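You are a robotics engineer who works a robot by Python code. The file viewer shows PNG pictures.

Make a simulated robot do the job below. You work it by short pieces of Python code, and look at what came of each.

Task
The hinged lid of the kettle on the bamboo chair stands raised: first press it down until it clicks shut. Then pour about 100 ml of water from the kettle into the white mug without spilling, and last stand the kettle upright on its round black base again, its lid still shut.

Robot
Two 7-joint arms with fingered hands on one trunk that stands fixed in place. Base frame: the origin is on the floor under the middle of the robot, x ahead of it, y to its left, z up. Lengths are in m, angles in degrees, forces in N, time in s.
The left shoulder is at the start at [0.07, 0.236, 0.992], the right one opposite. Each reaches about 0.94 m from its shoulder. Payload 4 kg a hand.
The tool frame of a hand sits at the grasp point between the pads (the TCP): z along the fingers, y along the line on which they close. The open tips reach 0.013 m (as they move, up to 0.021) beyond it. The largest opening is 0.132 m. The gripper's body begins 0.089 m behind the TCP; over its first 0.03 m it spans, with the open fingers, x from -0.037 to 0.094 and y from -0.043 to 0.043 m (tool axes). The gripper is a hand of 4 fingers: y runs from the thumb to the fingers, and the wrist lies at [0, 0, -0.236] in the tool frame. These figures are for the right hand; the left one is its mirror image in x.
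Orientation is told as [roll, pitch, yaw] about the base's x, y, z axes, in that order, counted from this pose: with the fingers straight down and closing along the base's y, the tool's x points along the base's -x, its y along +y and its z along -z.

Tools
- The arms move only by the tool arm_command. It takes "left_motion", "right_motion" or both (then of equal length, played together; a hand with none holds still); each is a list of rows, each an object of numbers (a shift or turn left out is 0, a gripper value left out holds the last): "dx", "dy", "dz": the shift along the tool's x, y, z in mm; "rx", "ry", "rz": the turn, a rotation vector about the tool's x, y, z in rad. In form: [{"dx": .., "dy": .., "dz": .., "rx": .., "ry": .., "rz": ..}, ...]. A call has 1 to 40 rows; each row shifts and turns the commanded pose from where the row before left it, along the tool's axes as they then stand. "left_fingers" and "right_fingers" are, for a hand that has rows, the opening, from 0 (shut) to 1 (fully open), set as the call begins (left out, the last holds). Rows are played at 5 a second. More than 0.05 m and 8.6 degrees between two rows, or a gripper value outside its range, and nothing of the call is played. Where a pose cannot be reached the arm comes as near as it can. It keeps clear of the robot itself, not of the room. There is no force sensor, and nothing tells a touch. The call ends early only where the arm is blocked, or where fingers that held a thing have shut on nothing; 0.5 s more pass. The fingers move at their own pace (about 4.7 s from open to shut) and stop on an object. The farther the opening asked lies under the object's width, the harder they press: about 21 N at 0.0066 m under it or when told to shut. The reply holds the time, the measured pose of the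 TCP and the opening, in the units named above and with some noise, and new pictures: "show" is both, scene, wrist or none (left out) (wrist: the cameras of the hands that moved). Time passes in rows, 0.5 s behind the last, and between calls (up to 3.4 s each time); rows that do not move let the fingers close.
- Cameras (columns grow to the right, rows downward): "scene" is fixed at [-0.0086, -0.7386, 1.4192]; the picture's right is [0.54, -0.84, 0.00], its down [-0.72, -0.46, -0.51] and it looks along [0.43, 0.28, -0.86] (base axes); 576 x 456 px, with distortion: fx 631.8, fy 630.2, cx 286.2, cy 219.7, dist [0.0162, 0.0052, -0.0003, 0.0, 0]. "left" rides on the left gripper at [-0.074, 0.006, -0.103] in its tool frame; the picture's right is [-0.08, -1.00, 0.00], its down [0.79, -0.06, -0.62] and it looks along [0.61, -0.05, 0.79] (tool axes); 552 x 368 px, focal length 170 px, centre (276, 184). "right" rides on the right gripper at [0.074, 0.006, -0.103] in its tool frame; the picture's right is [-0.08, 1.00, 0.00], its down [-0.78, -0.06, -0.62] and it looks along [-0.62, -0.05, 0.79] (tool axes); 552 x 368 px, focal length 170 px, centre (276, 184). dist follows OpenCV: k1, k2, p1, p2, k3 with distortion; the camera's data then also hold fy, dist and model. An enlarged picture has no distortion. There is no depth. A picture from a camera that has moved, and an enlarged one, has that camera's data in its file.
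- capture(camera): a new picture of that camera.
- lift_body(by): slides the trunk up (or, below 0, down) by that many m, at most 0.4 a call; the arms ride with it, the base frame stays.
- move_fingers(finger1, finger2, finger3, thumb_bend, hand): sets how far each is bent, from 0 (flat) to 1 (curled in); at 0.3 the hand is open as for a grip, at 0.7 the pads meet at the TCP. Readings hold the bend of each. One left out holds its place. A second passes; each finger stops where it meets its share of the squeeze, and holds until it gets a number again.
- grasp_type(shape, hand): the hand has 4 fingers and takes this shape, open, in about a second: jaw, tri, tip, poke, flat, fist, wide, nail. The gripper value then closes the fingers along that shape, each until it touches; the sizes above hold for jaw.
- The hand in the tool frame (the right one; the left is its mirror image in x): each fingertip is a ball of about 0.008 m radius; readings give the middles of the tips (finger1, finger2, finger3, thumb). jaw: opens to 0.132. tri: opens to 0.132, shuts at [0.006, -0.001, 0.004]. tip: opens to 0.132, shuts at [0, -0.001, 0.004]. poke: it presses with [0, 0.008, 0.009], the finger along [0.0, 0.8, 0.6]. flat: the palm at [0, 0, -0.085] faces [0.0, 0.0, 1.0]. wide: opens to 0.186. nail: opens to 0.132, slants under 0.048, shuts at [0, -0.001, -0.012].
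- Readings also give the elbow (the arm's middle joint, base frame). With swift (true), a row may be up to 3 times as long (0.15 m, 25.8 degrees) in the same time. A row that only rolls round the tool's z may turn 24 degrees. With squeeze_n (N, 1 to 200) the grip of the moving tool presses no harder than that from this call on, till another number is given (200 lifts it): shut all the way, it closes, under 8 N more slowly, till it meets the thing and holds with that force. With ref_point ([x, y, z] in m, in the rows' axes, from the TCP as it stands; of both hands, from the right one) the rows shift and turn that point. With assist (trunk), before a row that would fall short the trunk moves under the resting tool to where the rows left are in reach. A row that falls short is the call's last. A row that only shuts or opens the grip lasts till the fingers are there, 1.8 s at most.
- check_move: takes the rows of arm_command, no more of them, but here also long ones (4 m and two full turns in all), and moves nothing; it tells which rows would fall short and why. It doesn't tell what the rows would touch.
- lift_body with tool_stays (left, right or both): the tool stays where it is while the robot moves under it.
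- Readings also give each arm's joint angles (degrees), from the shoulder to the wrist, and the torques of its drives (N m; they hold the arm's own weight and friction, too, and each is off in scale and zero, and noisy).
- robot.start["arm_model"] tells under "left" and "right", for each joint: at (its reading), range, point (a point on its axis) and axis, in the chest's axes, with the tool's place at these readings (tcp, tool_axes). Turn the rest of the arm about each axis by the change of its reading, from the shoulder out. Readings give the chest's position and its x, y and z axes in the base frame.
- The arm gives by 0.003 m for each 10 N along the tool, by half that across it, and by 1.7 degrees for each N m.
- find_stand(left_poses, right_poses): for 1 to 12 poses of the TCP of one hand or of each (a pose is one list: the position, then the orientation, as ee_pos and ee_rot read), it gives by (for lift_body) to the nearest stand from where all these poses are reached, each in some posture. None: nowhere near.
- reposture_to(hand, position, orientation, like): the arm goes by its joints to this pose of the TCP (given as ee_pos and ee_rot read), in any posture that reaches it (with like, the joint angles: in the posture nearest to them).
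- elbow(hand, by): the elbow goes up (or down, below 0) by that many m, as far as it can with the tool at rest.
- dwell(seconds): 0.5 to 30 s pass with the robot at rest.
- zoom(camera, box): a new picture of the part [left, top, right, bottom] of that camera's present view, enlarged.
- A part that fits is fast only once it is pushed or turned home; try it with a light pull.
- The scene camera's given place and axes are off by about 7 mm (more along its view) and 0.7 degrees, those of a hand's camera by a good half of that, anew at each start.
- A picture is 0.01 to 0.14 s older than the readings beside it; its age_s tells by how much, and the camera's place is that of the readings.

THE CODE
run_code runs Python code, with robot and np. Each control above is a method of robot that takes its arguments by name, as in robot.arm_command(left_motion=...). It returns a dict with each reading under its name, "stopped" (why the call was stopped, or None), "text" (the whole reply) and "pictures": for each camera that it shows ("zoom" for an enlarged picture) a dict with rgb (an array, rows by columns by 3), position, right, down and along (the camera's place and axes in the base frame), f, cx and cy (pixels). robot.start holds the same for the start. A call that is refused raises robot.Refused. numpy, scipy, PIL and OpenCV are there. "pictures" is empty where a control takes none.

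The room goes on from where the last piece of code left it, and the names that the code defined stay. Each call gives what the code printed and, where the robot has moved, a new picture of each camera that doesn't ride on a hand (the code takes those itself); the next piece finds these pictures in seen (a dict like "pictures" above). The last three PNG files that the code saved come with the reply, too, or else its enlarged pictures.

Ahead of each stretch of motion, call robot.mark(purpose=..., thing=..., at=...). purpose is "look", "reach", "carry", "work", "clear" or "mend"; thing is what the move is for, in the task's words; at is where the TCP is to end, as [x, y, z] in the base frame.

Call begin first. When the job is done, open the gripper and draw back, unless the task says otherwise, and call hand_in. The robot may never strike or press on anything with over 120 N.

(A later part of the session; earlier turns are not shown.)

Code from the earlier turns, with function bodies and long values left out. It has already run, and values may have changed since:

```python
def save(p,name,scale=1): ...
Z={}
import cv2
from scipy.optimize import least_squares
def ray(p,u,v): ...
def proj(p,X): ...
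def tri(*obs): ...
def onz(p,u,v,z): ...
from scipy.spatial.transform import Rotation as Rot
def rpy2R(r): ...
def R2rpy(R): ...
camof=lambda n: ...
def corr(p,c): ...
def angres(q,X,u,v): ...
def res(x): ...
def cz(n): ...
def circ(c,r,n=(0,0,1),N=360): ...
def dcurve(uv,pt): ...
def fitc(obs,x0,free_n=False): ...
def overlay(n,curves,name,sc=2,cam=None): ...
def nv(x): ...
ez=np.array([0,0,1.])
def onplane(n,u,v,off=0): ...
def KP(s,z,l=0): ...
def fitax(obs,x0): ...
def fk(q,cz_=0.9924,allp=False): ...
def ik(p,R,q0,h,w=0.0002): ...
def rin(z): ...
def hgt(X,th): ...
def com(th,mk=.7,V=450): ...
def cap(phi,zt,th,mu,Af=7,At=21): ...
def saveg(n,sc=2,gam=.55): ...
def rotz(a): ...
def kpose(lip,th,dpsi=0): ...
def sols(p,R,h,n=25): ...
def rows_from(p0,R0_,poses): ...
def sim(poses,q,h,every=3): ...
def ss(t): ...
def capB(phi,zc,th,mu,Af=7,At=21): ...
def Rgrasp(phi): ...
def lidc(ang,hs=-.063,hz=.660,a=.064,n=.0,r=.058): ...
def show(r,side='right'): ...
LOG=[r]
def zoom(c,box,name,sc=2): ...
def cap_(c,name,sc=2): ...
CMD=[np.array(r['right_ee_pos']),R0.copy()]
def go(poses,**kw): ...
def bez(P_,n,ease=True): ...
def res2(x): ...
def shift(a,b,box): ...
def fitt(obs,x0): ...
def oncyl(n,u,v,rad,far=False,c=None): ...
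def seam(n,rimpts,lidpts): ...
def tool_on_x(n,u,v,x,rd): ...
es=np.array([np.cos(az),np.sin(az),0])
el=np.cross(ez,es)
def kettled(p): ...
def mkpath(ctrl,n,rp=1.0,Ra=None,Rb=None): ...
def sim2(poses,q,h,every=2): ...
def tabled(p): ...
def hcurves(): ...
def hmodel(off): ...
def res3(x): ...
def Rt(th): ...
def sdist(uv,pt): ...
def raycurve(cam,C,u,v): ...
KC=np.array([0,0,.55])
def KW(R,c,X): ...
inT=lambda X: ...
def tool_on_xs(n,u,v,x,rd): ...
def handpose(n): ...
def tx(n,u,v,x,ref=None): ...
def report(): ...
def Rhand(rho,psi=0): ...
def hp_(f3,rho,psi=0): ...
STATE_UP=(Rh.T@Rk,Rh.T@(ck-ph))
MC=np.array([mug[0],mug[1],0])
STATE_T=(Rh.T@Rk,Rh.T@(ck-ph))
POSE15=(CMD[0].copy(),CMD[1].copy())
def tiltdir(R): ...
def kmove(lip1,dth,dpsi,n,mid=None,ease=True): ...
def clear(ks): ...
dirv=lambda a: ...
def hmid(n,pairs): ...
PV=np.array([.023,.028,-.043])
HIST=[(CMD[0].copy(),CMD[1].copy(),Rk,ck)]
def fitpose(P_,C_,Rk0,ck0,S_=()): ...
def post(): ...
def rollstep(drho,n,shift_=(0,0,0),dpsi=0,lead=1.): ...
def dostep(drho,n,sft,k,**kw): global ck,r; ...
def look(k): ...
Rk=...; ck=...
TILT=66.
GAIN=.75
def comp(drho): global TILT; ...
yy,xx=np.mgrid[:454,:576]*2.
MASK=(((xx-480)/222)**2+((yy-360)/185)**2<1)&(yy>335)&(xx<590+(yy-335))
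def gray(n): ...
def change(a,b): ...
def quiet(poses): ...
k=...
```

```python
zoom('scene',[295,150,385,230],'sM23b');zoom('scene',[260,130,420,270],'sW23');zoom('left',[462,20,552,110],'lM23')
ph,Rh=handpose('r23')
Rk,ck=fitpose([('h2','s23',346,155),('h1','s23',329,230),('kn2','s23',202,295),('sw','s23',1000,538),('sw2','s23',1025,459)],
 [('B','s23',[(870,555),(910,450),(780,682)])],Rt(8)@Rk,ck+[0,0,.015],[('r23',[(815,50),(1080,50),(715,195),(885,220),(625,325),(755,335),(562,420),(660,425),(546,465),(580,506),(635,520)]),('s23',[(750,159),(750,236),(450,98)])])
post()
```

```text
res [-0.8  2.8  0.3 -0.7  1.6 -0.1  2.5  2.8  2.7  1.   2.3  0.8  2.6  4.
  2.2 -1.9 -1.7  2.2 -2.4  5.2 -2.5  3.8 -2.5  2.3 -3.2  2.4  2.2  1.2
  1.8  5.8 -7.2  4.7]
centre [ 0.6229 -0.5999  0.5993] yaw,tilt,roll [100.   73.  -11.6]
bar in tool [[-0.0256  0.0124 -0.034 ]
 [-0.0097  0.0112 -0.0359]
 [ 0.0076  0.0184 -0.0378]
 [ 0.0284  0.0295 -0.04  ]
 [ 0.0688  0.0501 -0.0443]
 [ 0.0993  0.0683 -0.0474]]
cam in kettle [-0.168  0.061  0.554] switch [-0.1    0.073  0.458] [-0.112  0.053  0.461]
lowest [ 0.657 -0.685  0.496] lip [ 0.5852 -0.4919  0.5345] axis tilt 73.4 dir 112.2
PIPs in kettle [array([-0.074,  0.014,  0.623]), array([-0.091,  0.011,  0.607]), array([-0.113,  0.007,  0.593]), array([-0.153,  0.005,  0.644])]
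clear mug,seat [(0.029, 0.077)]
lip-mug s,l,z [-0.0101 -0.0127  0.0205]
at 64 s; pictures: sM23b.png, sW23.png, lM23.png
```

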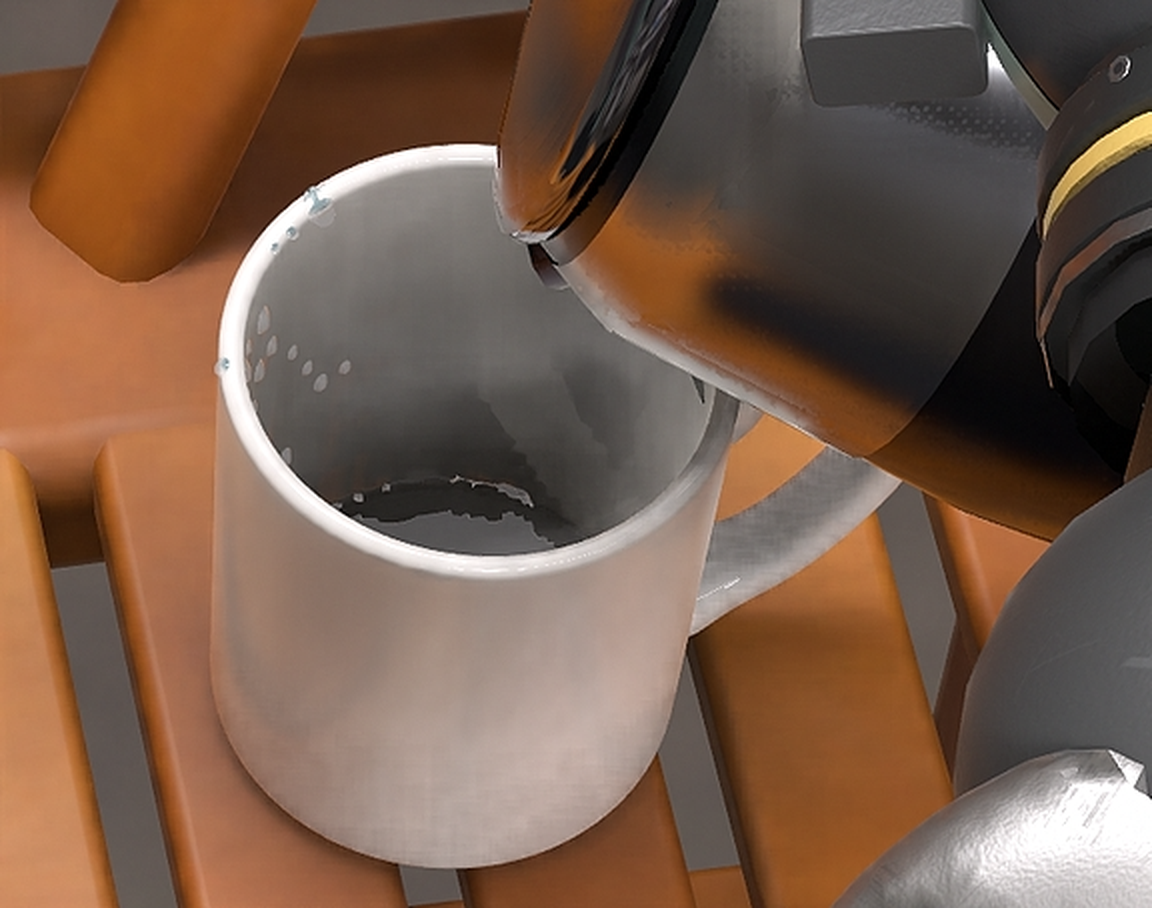

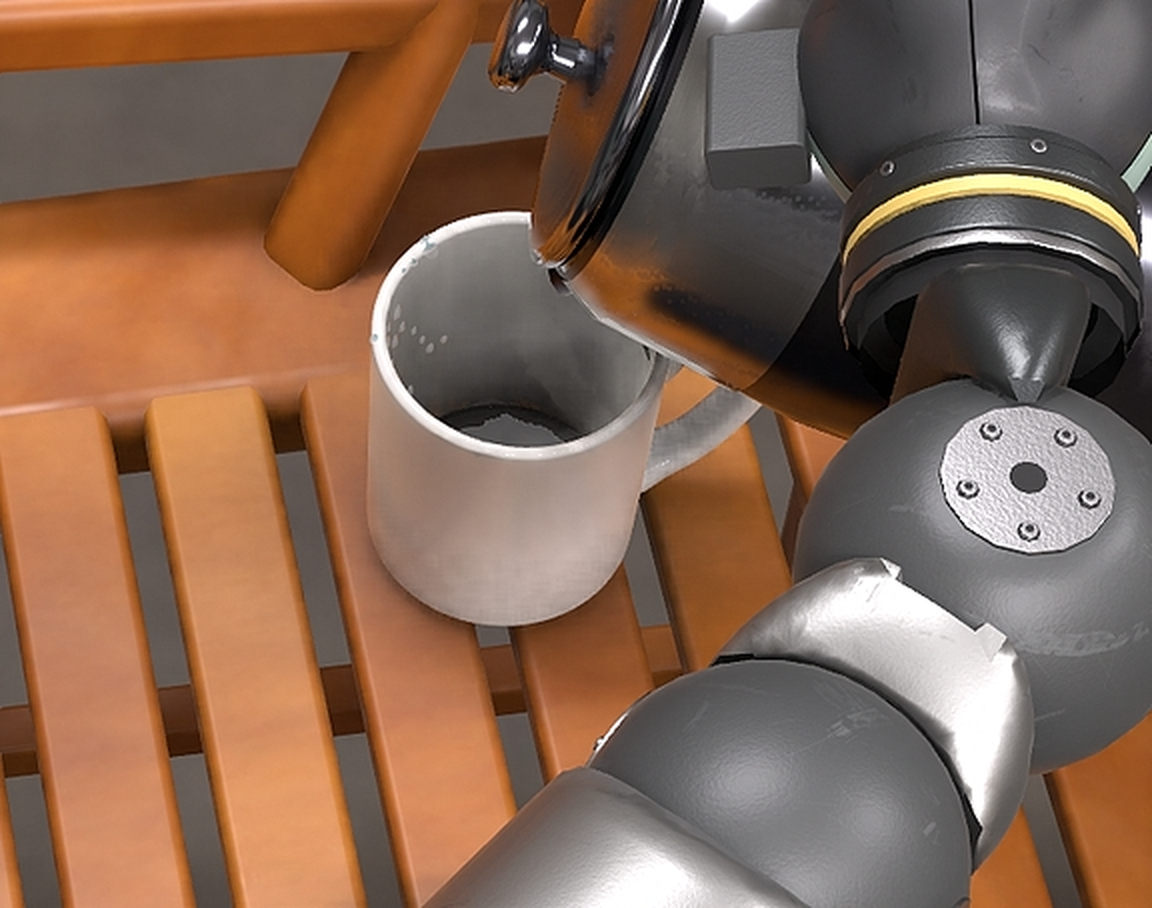

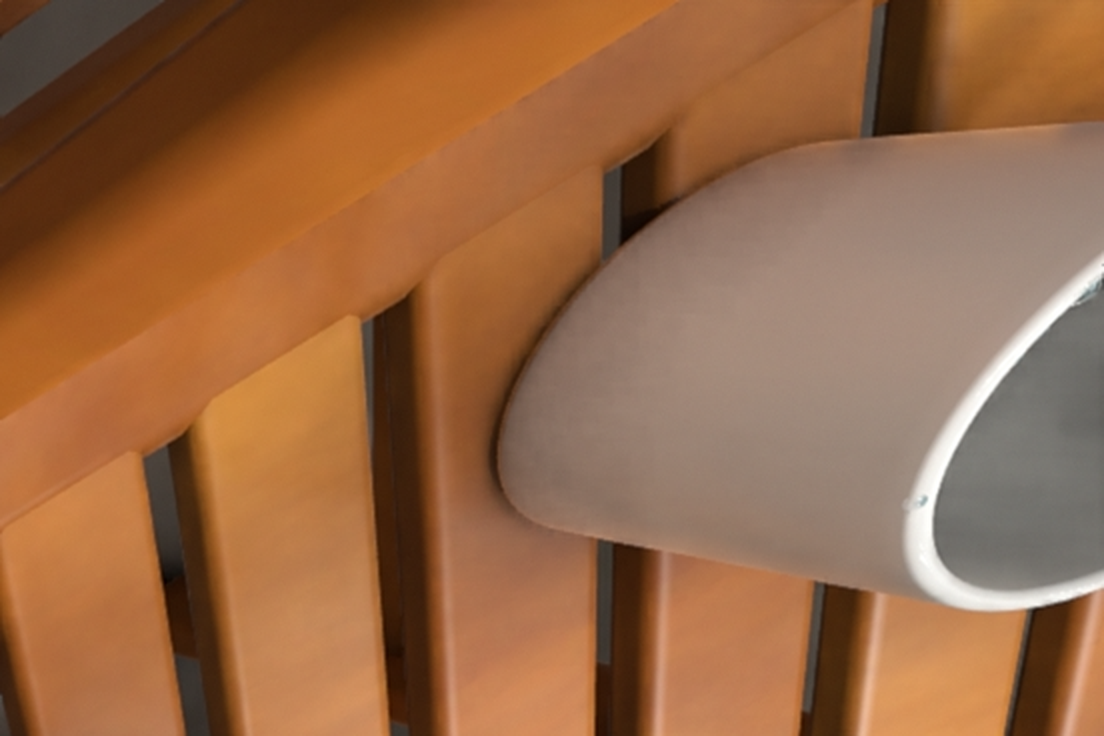

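```python
poses=rollstep(2.0,6,comp(2.0)-es*.012+el*.007-ez*.005,lead=1.5);robot.mark(purpose='work',thing='pour water from the kettle into the white mug',at=poses[-1][0].tolist())
r=quiet(poses);zoom('scene',[295,150,385,230],'sM24')
def levels(n,zs=(.428,.438,.448,.458)):
    cs=[]
    for z in zs:
        t=np.radians(np.linspace(-20,75,40));cs.append(MC+np.c_[.0357*np.cos(t),.0357*np.sin(t),np.full(40,z)])
    overlay(n,cs,n+'lv.png')
levels('sM24')
```

```text
t 65.5 None [0.6278, -0.5551, 0.7431] [-90.0, 16.2, 117.6] [0.72, 0.57, 0.67, 1.0] [16.93, 0.14, 19.47, 1.04, 5.6, 0.15, -1.01]
at 66 s; pictures: scene, sM24.png, sM24lv.png
```

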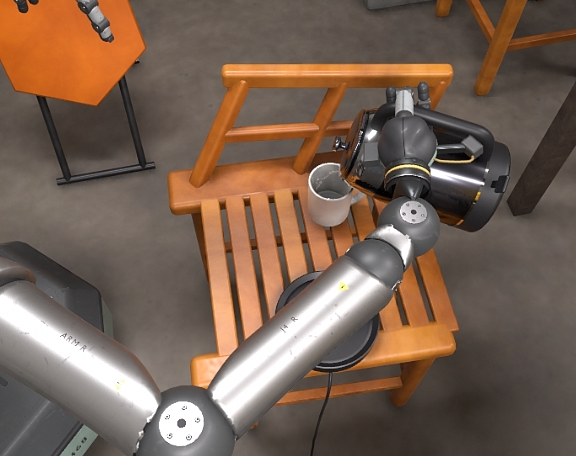

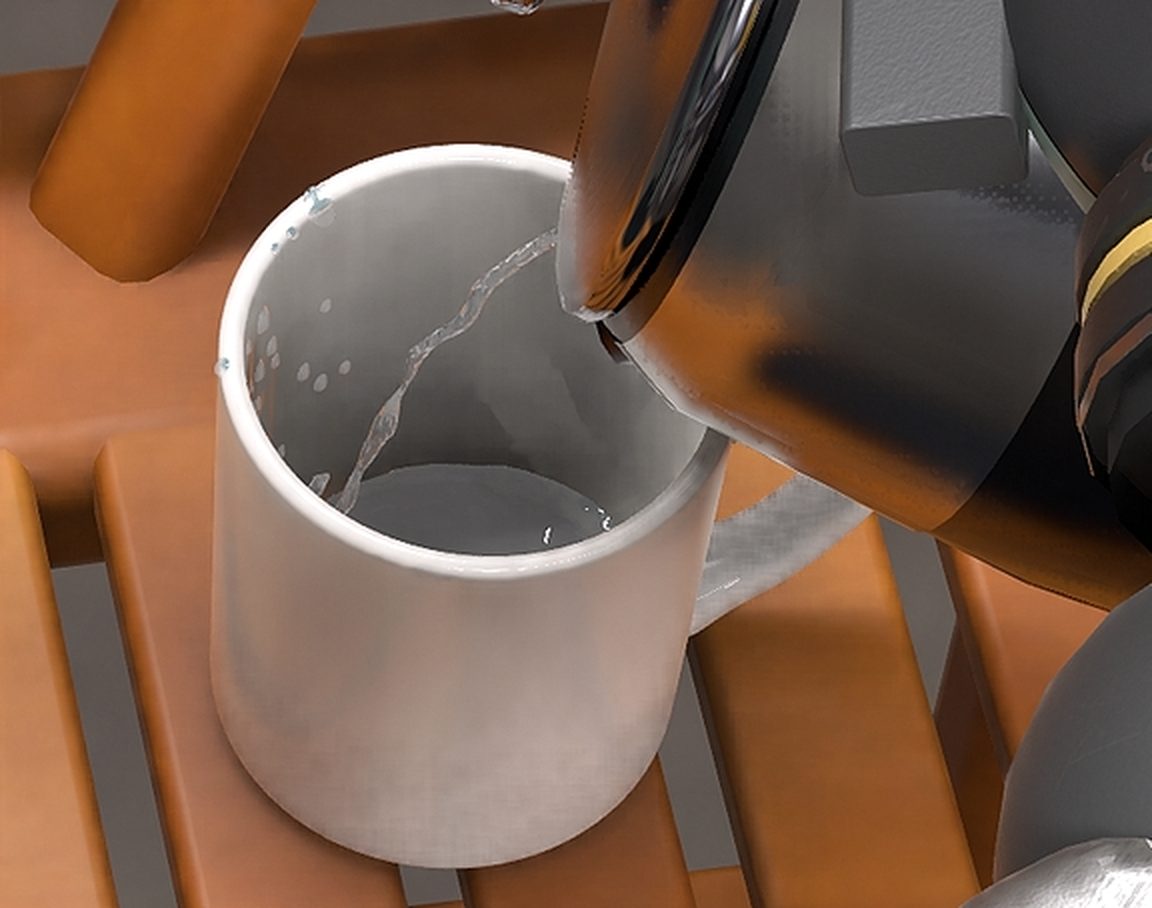

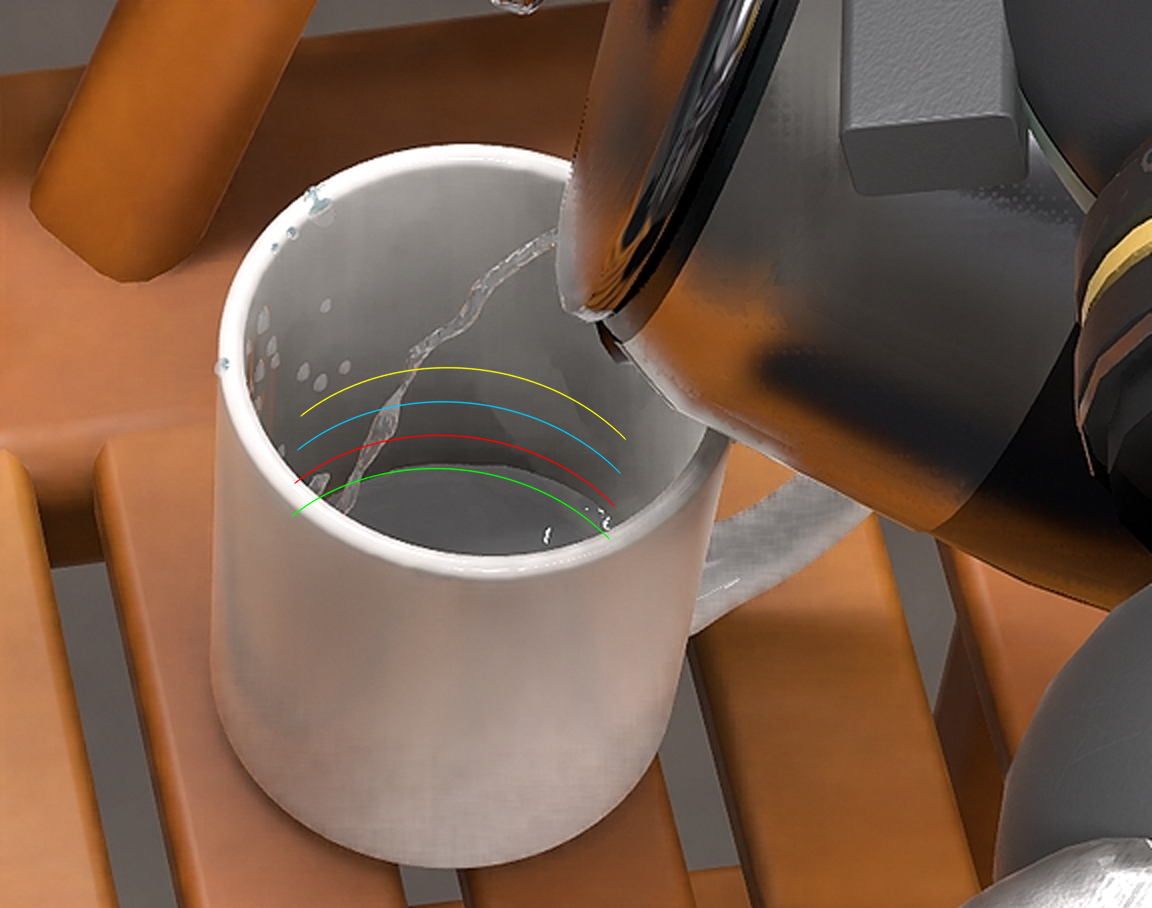

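```python
r=robot.dwell(seconds=2);print(r['time']);zoom('scene',[295,150,385,230],'sM25');levels('sM25')
def prof(n):
    A=cv2.GaussianBlur(np.asarray(Z[n]['rgb']).astype('float32'),(0,0),.6);zs=np.arange(.420,.475,.0005);t=np.radians(np.linspace(-5,35,40));o=[]
    for z in zs:
        uv=proj(cz(n),MC+np.c_[.0357*np.cos(t),.0357*np.sin(t),np.full(40,z)])-.5
        o.append(cv2.remap(A,uv[None,:,0].astype('float32'),uv[None,:,1].astype('float32'),1)[0].mean(0))
    o=np.array(o);g=o.mean(1);b=o[:,2]-o[:,0]
    dg=g[4:]-g[:-4];db=b[6:]-b[:-6]
    print(n,'edge by grey',zs[2+np.argmax(np.abs(dg-np.median(dg)))].round(4),dg[np.argmax(np.abs(dg-np.median(dg)))].round(1),'by colour',zs[3+np.argmin(db)].round(4),db.min().round(1))
prof('sM24');prof('sM25')
```

```text
72.2
sM24 edge by grey 0.43 -14.9 by colour 0.432 -2.4
sM25 edge by grey 0.44 -22.0 by colour 0.4405 -6.6
at 73 s; pictures: scene, sM25.png, sM25lv.png
```

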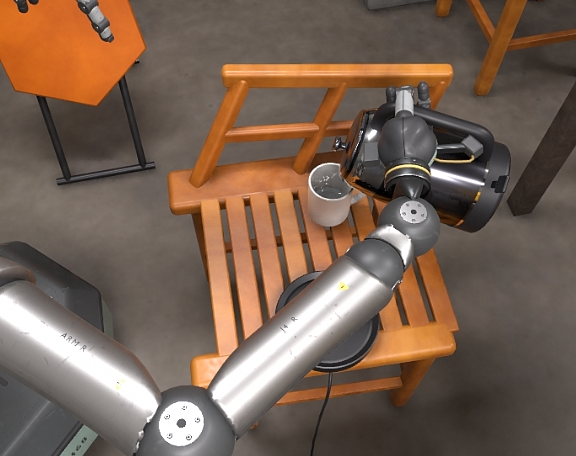

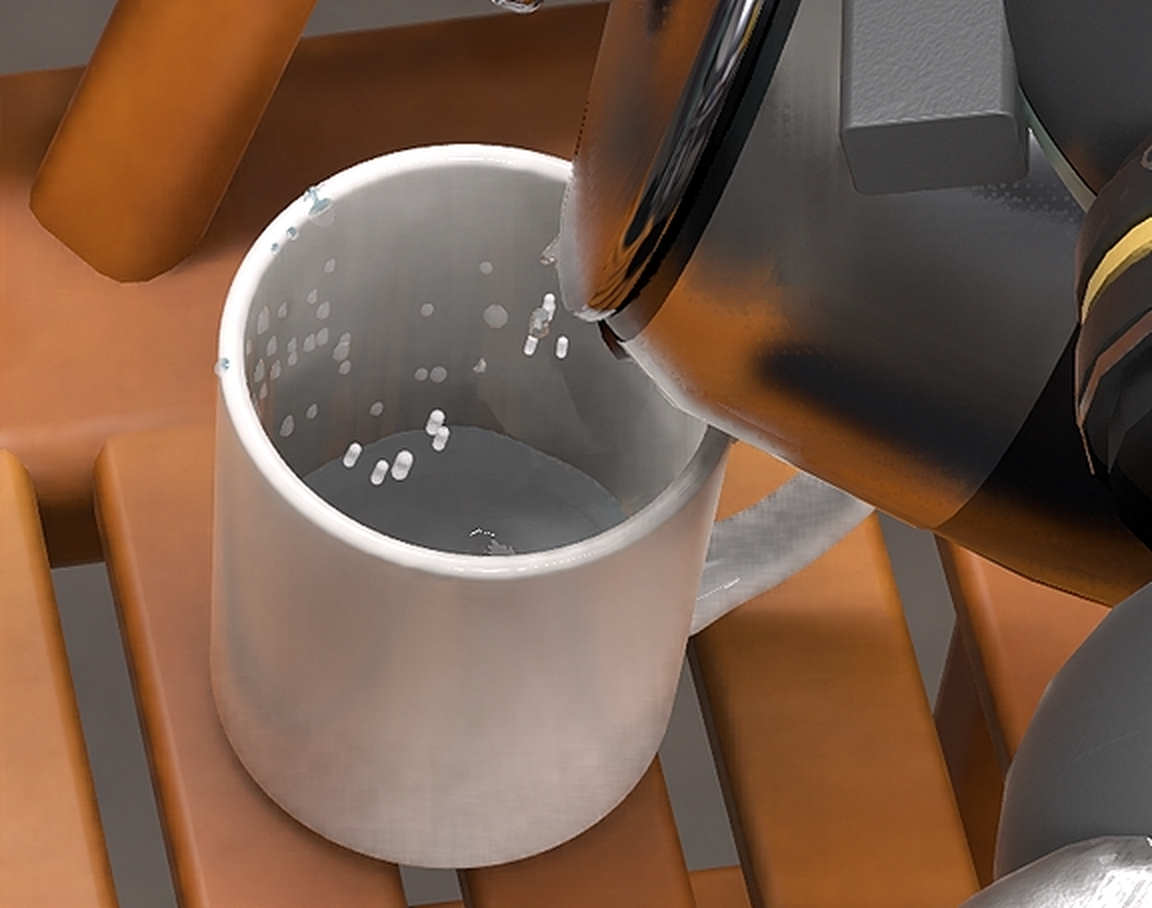

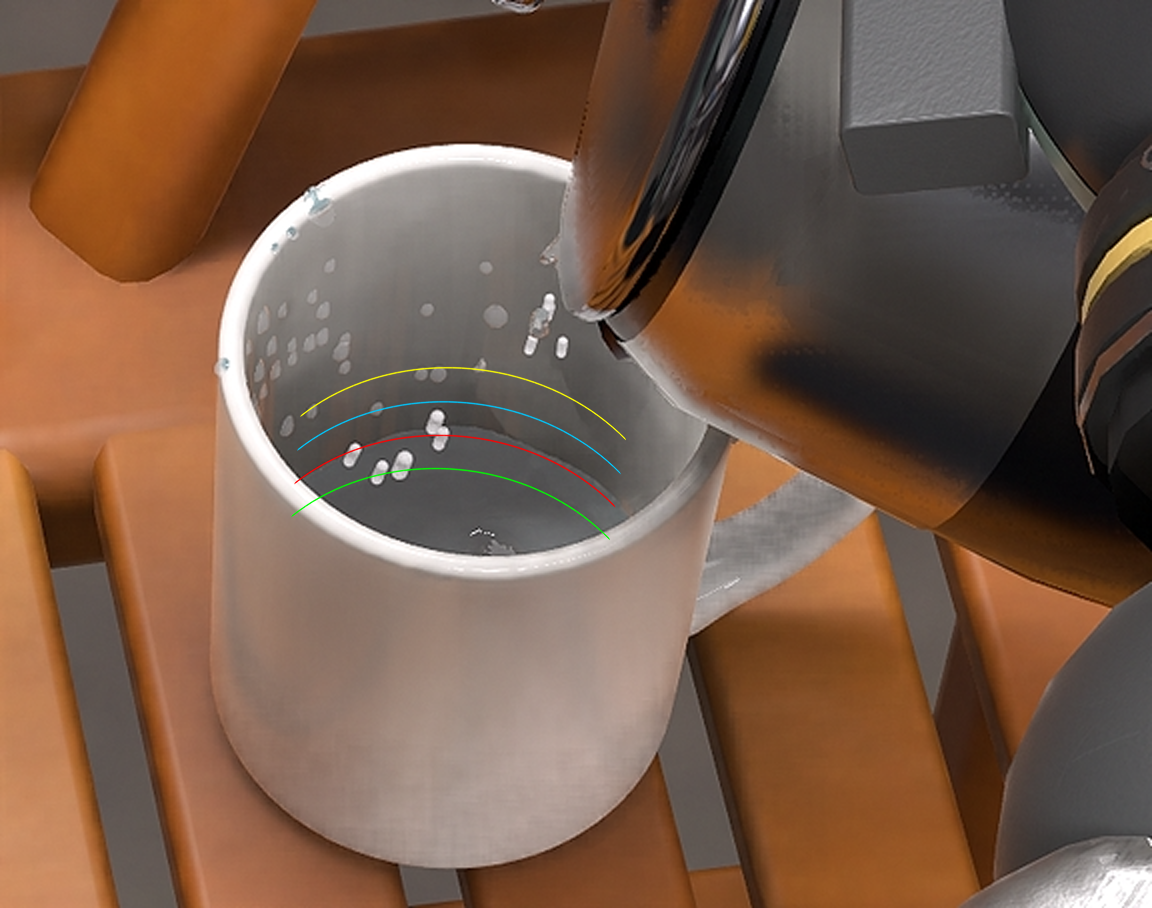

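```python
def level(n,zmin):
    A=cv2.GaussianBlur(np.asarray(Z[n]['rgb']).astype('float32'),(0,0),.6);zs=np.arange(zmin-.004,zmin+.016,.00025);t=np.radians(np.linspace(-5,55,50));o=[];c=cz(n)
    for z in zs:
        uv=proj(c,MC+np.c_[.0357*np.cos(t),.0357*np.sin(t),np.full(50,z)])-.5
        o.append(cv2.remap(A,uv[None,:,0].astype('float32'),uv[None,:,1].astype('float32'),1)[0])
    o=np.array(o);b=np.median((o[8:,:,2]-o[8:,:,0])-(o[:-8,:,2]-o[:-8,:,0]),axis=1);g=np.median(o[8:].mean(2)-o[:-8].mean(2),axis=1)
    return float(zs[4+np.argmin(b)]),float(b.min()),float(zs[4+np.argmin(g)]),float(g.min())
print(level('sM25',.436));zl=.440;extra=0;hist=[]
robot.mark(purpose='work',thing='pour water from the kettle into the white mug',at=CMD[0].tolist())
for i in range(14):
    Z['sMx']=robot.zoom(camera='scene',box=[295,150,385,230])['pictures']['zoom'];lv=level('sMx',zl);print(i,np.round(lv,4));hist.append(lv[0])
    if lv[1]>-1.5: print('edge unsure');break
    zl=max(zl,lv[0])
    if lv[0]>=.4478: break
    if extra<2 and ((i==0 and zl<.4445) or (i>=3 and i%3==0 and hist[-1]-hist[-3]<.0008)):
        r=quiet(rollstep(.8,3,comp(.8)));extra+=1
    else: r=robot.dwell(seconds=.6)
save(Z['sMx'],'sMx.png',2)
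poses=rollstep(-8,5,comp(-8)+ez*.003);robot.mark(purpose='work',thing='pour water from the kettle into the white mug',at=poses[-1][0].tolist())
r=quiet(poses);zoom('scene',[295,150,385,230],'sM26');levels('sM26');print(level('sM26',zl))
```

```text
(0.43974999999999914, -4.485530853271484, 0.4402499999999991, -15.478458404541016)
0 [  0.4397  -6.1803   0.44   -15.3308]
t 75.0 None [0.6282, -0.5531, 0.7435] [-89.8, 17.1, 117.6] [0.72, 0.57, 0.67, 1.0] [16.17, 0.18, 19.42, 1.05, 5.41, -0.02, -1.03]
1 [  0.4432  -6.8787   0.4435 -14.3004]
2 [  0.4447  -5.8456   0.4447 -16.1083]
3 [  0.4477  -7.7828   0.448  -13.1749]
4 [  0.448   -6.5439   0.448  -10.4834]
t 81.5 None [0.6364, -0.5726, 0.7389] [-89.8, 9.1, 117.4] [0.72, 0.57, 0.67, 1.0] [17.36, 1.0, 19.14, 0.66, 5.2, 0.11, -0.81]
(0.4489999999999968, -9.13043212890625, 0.4497499999999967, -8.446418762207031)
at 82 s; pictures: scene, sMx.png, sM26.png, sM26lv.png
```

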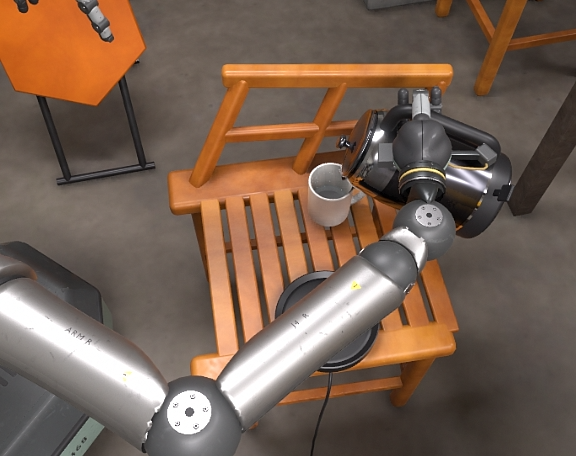

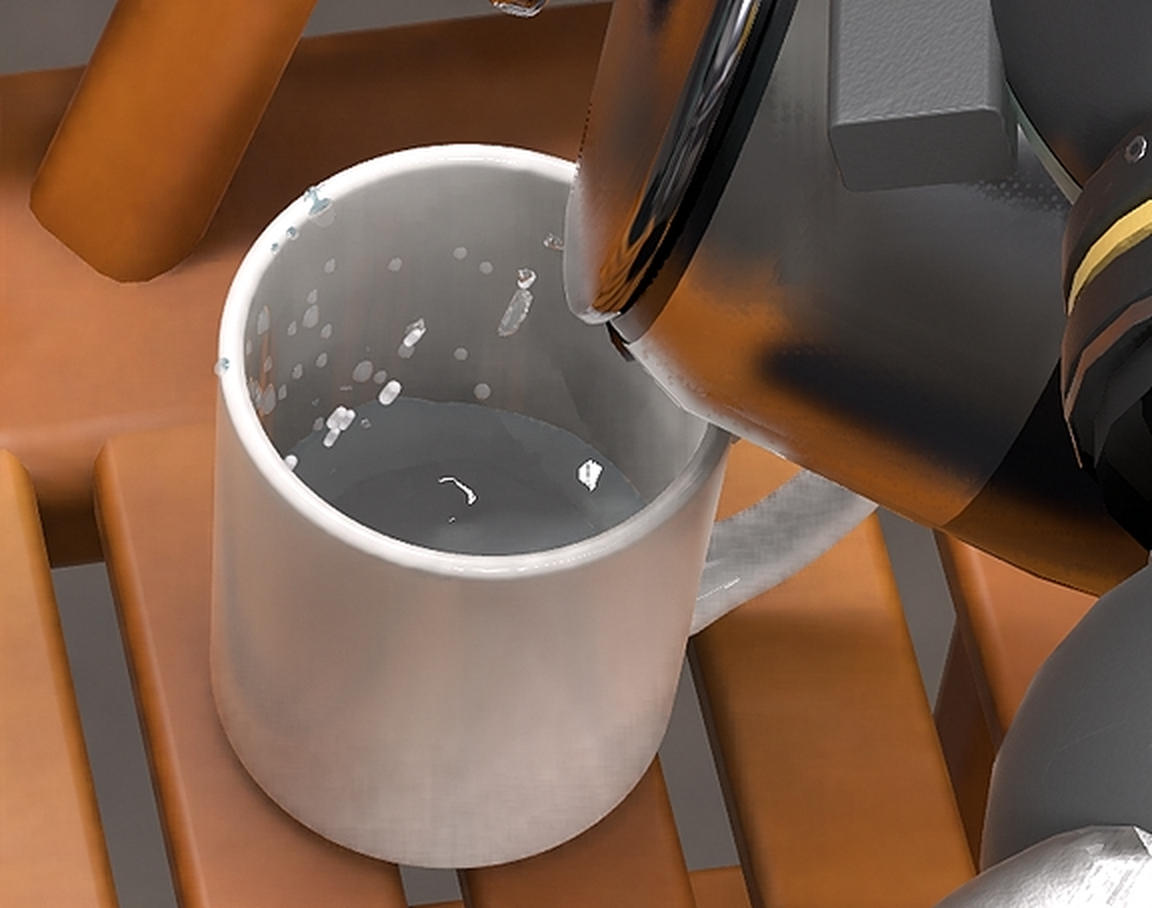

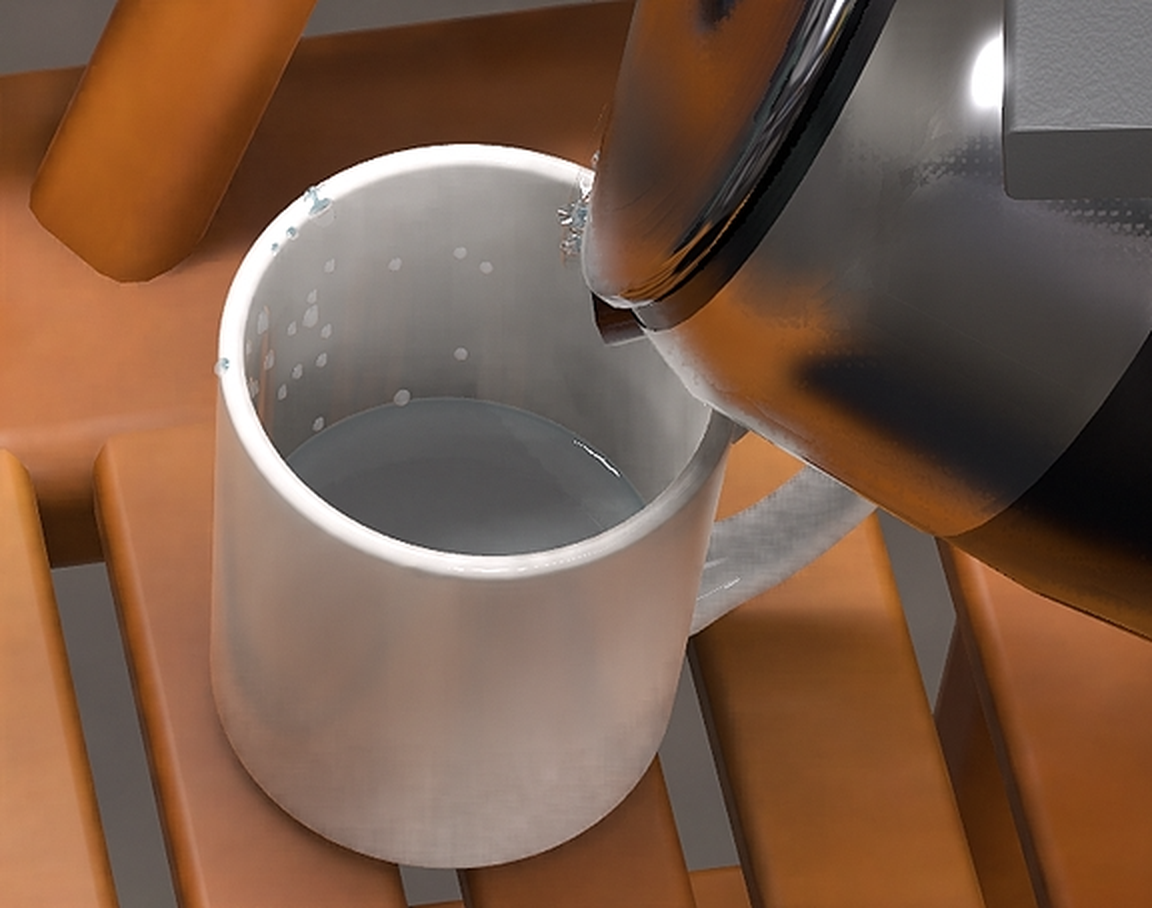

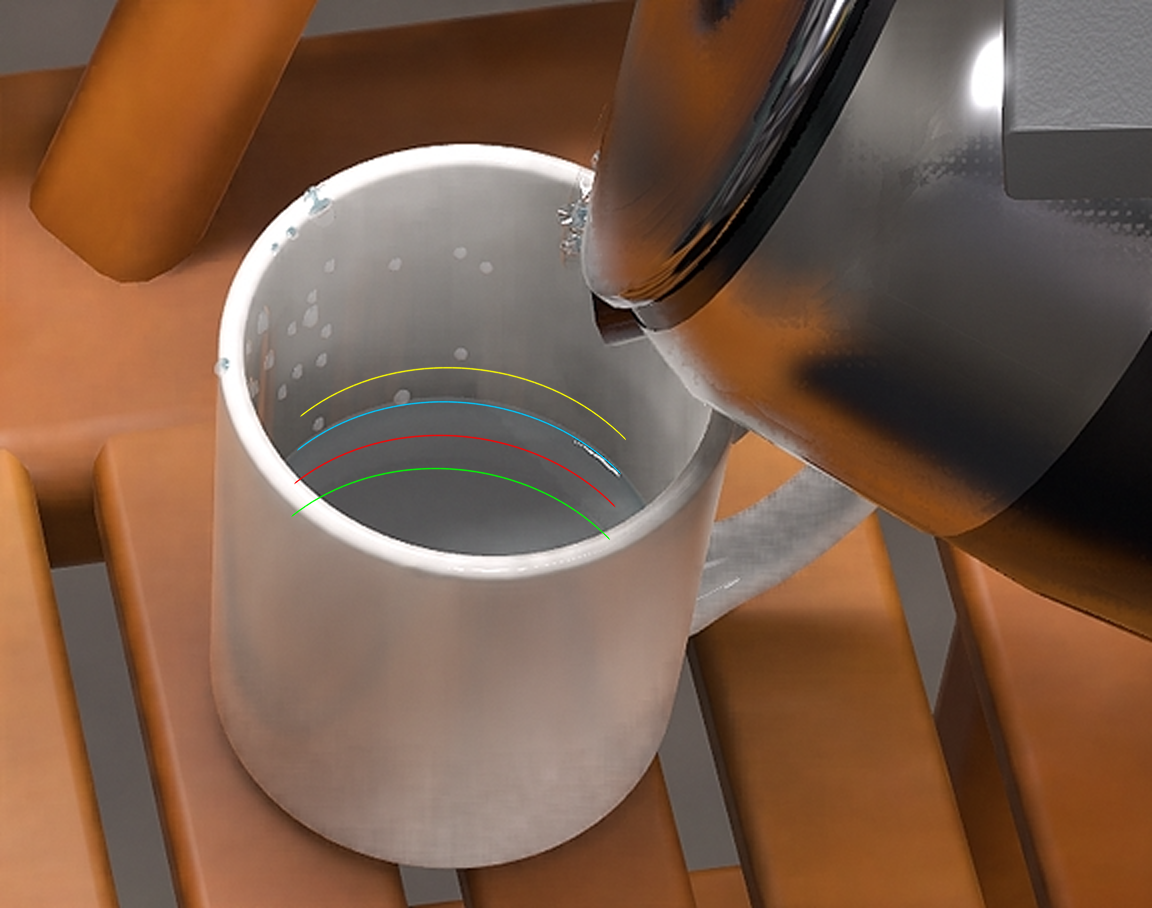

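```python
from scipy.spatial.transform import RotationSpline, Slerp
from scipy.interpolate import PchipInterpolator
def rho_of(R): return np.degrees(np.arctan2(R[2,0],R[2,1]*1.0))%360
def rho_of(R): return (-np.degrees(np.arctan2(R[2,0],R[2,1]))-60+90)%360-90
INH=[(-5,)+STATE_UP,(62,)+STATE_T]+[(rho_of(R),R.T@Rk_,R.T@(ck_-p)) for p,R,Rk_,ck_ in HIST]
print([round(x[0],1) for x in INH],rho_of(CMD[1]))
def kpred(p,R):
    rs=[x[0] for x in INH];ro=np.clip(rho_of(R),rs[0],rs[-1])
    Ri=Slerp(rs,Rot.from_matrix([x[1] for x in INH]))(ro).as_matrix();ci=np.array([np.interp(ro,rs,[x[2][j] for x in INH]) for j in range(3)]);return R@Ri,p+R@ci
s_=least_squares(lambda x:[raycurve(cz(n),circ(x[:3],x[3]),u/2,v/2)*1000 for n,L in [('s14',[(222,640),(420,818),(260,545),(290,770),(520,790)]),('s15',[(390,702),(212,850),(520,760),(260,750)]),('l14',[(504,335),(580,391),(820,101),(650,170),(730,352),(907,155)])] for u,v in L],[.377,-.595,.434,.075],x_scale=.01);BF=s_.x;print('base floor',BF.round(4),s_.fun.round(1))
s_=least_squares(lambda x:[raycurve(cz(n),circ(x[:3],x[3]),u/2,v/2)*1000 for n,L in [('s14',[(200,640),(420,838),(280,475)]),('s15',[(390,674),(540,740),(250,722)]),('l14',[(495,350),(580,416),(830,88),(650,150),(958,135),(730,384)])] for u,v in L],[.377,-.595,.44,.085],x_scale=.01);BR=s_.x;print('base rim',BR.round(4),s_.fun.round(1))
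Rup=rotz(13)@Rot.from_rotvec(dirv(48.3+90)*np.radians(-9)).as_matrix()@Rhand(-5)
Rkk=Rup@STATE_UP[0];cb=np.array([BF[0]+.012,BF[1],.434+.055]);ckk=cb-Rkk@(np.array([0,0,.434])-KC);pup=ckk-Rup@STATE_UP[1]
pvv=lambda p,R:p+R@PV
w1=rollstep(-14,1,-es*.018+ez*.006)[-1]
WP=[(pvv(*CMD),CMD[1]),(pvv(*w1),w1[1]),(pvv(*HIST[1][:2])+ez*.045-es*.005,HIST[1][1]),(pvv(*POSE15)+ez*.02,rotz(10)@POSE15[1]),(pvv(pup,Rup),Rup)]
tw=[0,6,14,22,40]
pi_=PchipInterpolator(tw,[w[0] for w in WP]);ri_=RotationSpline(tw,Rot.from_matrix([w[1] for w in WP]))
u=np.linspace(0,1,41)[1:];tt=40*(.55*u+.45*ss(u))
poses=[(pi_(t)-ri_(t).as_matrix()@PV,ri_(t).as_matrix()) for t in tt]
clear([kpred(*x) for x in poses[::2]]);sim2(poses,r['right_joint angles'],.7665,4)
rw=rows_from(*CMD,poses);print([round(np.degrees(np.linalg.norm([x['rx'],x['ry'],x['rz']])),1) for x in rw][::2],[round(np.linalg.norm([x['dx'],x['dy'],x['dz']])) for x in rw][::2])
print(robot.check_move(right_motion=rw)['text']);zoom('scene',[295,150,385,230],'sM27');print(level('sM27',.446))
```

```text
[-5, 62, np.float64(73.1), np.float64(93.1), np.float64(117.1), np.float64(124.1), np.float64(134.5)] 129.28585322571365
base floor [ 0.376  -0.5972  0.4341  0.0753] [ 0.6 -0.6 -1.2 -2.   1.5  0.5  0.2  0.3  0.5  2.1  0.4  0.9 -2.4 -0.6
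 -1.2]
base rim [ 0.3762 -0.5962  0.4412  0.086 ] [-1.7 -0.2  1.9 -0.6  0.  -0.9 -0.2  0.7 -0.8  2.5 -0.7  1.4]
clear mug,seat [(0.03, 0.062), (0.037, 0.061), (0.045, 0.06), (0.052, 0.059), (0.057, 0.062), (0.063, 0.065), (0.068, 0.068), (0.074, 0.071), (0.084, 0.077), (0.095, 0.082), (0.106, 0.09), (0.108, 0.097), (0.105, 0.101), (0.101, 0.102), (0.096, 0.099), (0.091, 0.094), (0.088, 0.087), (0.088, 0.079), (0.09, 0.07), (0.094, 0.065)]
0 [ 87.  93. -92.  82.   6.  39. -97.] 0.0 ket 0.124 tab 0.24
4 [ 87.  92. -92.  79.   5.  40. -90.] 0.0 ket 0.13 tab 0.239
8 [ 88.  90. -91.  74.   3.  44. -81.] 0.0 ket 0.135 tab 0.237
12 [ 89.  88. -90.  67.   1.  51. -70.] 0.0 ket 0.137 tab 0.232
16 [ 89.  86. -88.  59.  -1.  59. -55.] 0.0 ket 0.134 tab 0.223
20 [ 87.  88. -85.  54.  -4.  64. -38.] 0.0 ket 0.119 tab 0.199
24 [ 88.  92. -93.  56.  11.  66.  -8.] 0.0 ket 0.086 tab 0.173
28 [ 114.   96. -123.   57.   22.   69.   16.] 0.0 ket 0.052 tab 0.151
32 [ 124.  103. -131.   61.   16.   71.   24.] 0.0 ket 0.021 tab 0.13
36 [ 126.  109. -133.   66.   12.   73.   30.] 0.0 ket 0.003 tab 0.124
39 [ 126.  113. -133.   69.   10.   73.   34.] 0.0 ket 0.0 tab 0.13
[np.float64(1.4), np.float64(1.6), np.float64(1.9), np.float64(2.2), np.float64(2.5), np.float64(2.9), np.float64(3.3), np.float64(3.8), np.float64(4.4), np.float64(4.9), np.float64(5.0), np.float64(4.9), np.float64(4.8), np.float64(4.6), np.float64(4.4), np.float64(4.1), np.float64(3.8), np.float64(3.5), np.float64(3.1), np.float64(2.6)] [3, 3, 4, 4, 4, 5, 6, 7, 12, 14, 11, 9, 10, 11, 12, 13, 13, 13, 12, 11]
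every row is in reach
right fingertips at the last pose, as now bent (base frame): [[0.428, -0.663, 0.628], [0.436, -0.659, 0.659], [0.441, -0.684, 0.668], [0.423, -0.673, 0.653]]
(0.4492499999999992, -8.327201843261719, 0.44974999999999915, -9.75259780883789)
at 87 s; pictures: scene, sM27.png
```

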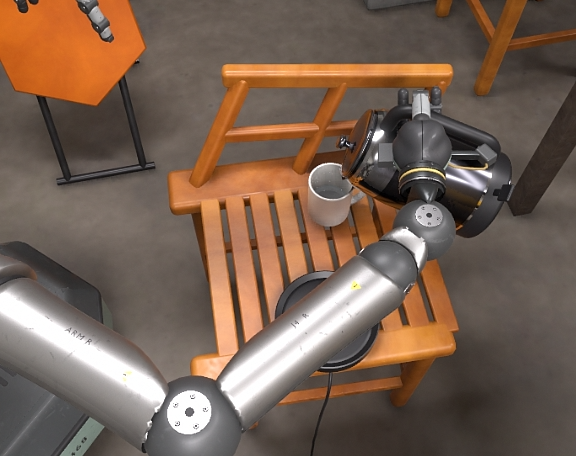

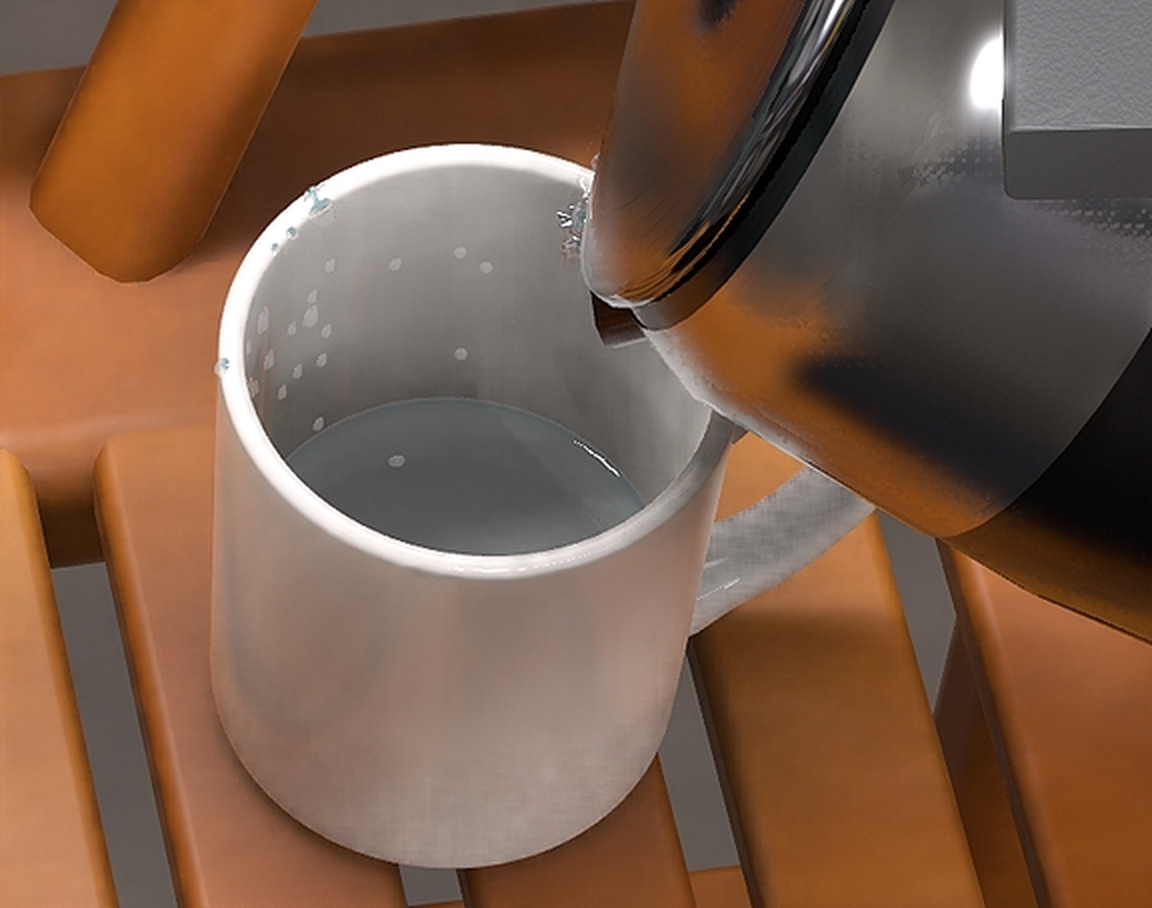

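```python
tt=40*PchipInterpolator([0,.25,.5,.75,.9,1],[0,.26,.55,.83,.965,1])(u)
poses=[(pi_(t)-ri_(t).as_matrix()@PV,ri_(t).as_matrix()) for t in tt]
rw=rows_from(*CMD,poses);print([round(float(np.degrees(np.linalg.norm([x['rx'],x['ry'],x['rz']]))),1) for x in rw],[round(np.linalg.norm([x['dx'],x['dy'],x['dz']])) for x in rw])
robot.mark(purpose='carry',thing='kettle',at=poses[-1][0].tolist())
r=go(poses);Rk,ck=CMD[1]@STATE_UP[0],CMD[0]+CMD[1]@STATE_UP[1]
cap_('right','r28');saveg('r28');zoom('left',[430,110,552,240],'l28');saveg('l28');zoom('scene',[250,160,470,385],'s28')
```

```text
[2.3, 2.3, 2.3, 2.4, 2.4, 2.5, 2.6, 2.7, 2.9, 3.0, 3.2, 3.5, 3.7, 4.0, 4.3, 4.5, 4.7, 4.8, 4.8, 4.7, 4.7, 4.7, 4.7, 4.7, 4.6, 4.6, 4.5, 4.3, 4.2, 4.0, 4.1, 4.2, 4.0, 3.7, 3.2, 2.4, 1.9, 1.6, 1.3, 0.8] [5, 5, 5, 5, 5, 5, 5, 5, 5, 5, 5, 6, 7, 8, 11, 13, 14, 13, 11, 9, 8, 9, 9, 10, 11, 11, 12, 12, 12, 13, 13, 14, 14, 14, 12, 10, 8, 7, 5, 3]
t 96.1 stopped None
  ee_pos [0.44, -0.6805, 0.639]
  ee_rot [104.0, -52.3, -68.8]
  finger_gap 0.0262
  bend [0.82, 0.57, 0.62, 0.99]
  fingertips [[0.0229, -0.0139, -0.0114], [0.0005, 0.0267, 0.0115], [-0.0228, 0.0224, 0.0035], [-0.0006, 0.0212, -0.0076]]
  joint angles [125.6, 113.8, -132.6, 69.5, 11.7, 72.9, 32.0]
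  joint torques [5.57, -18.23, 15.33, 3.58, 1.6, 0.17, 1.23]
  elbow [-0.0134, -0.5626, 0.6809]
  chest [0.0018, -0.0033, 0.7674]
  err mm [ 1.4  1.3 -2.4] deg [-1.73 -1.83 -0.39]
at 96 s; pictures: scene, r28.png, l28.png, s28.png
```

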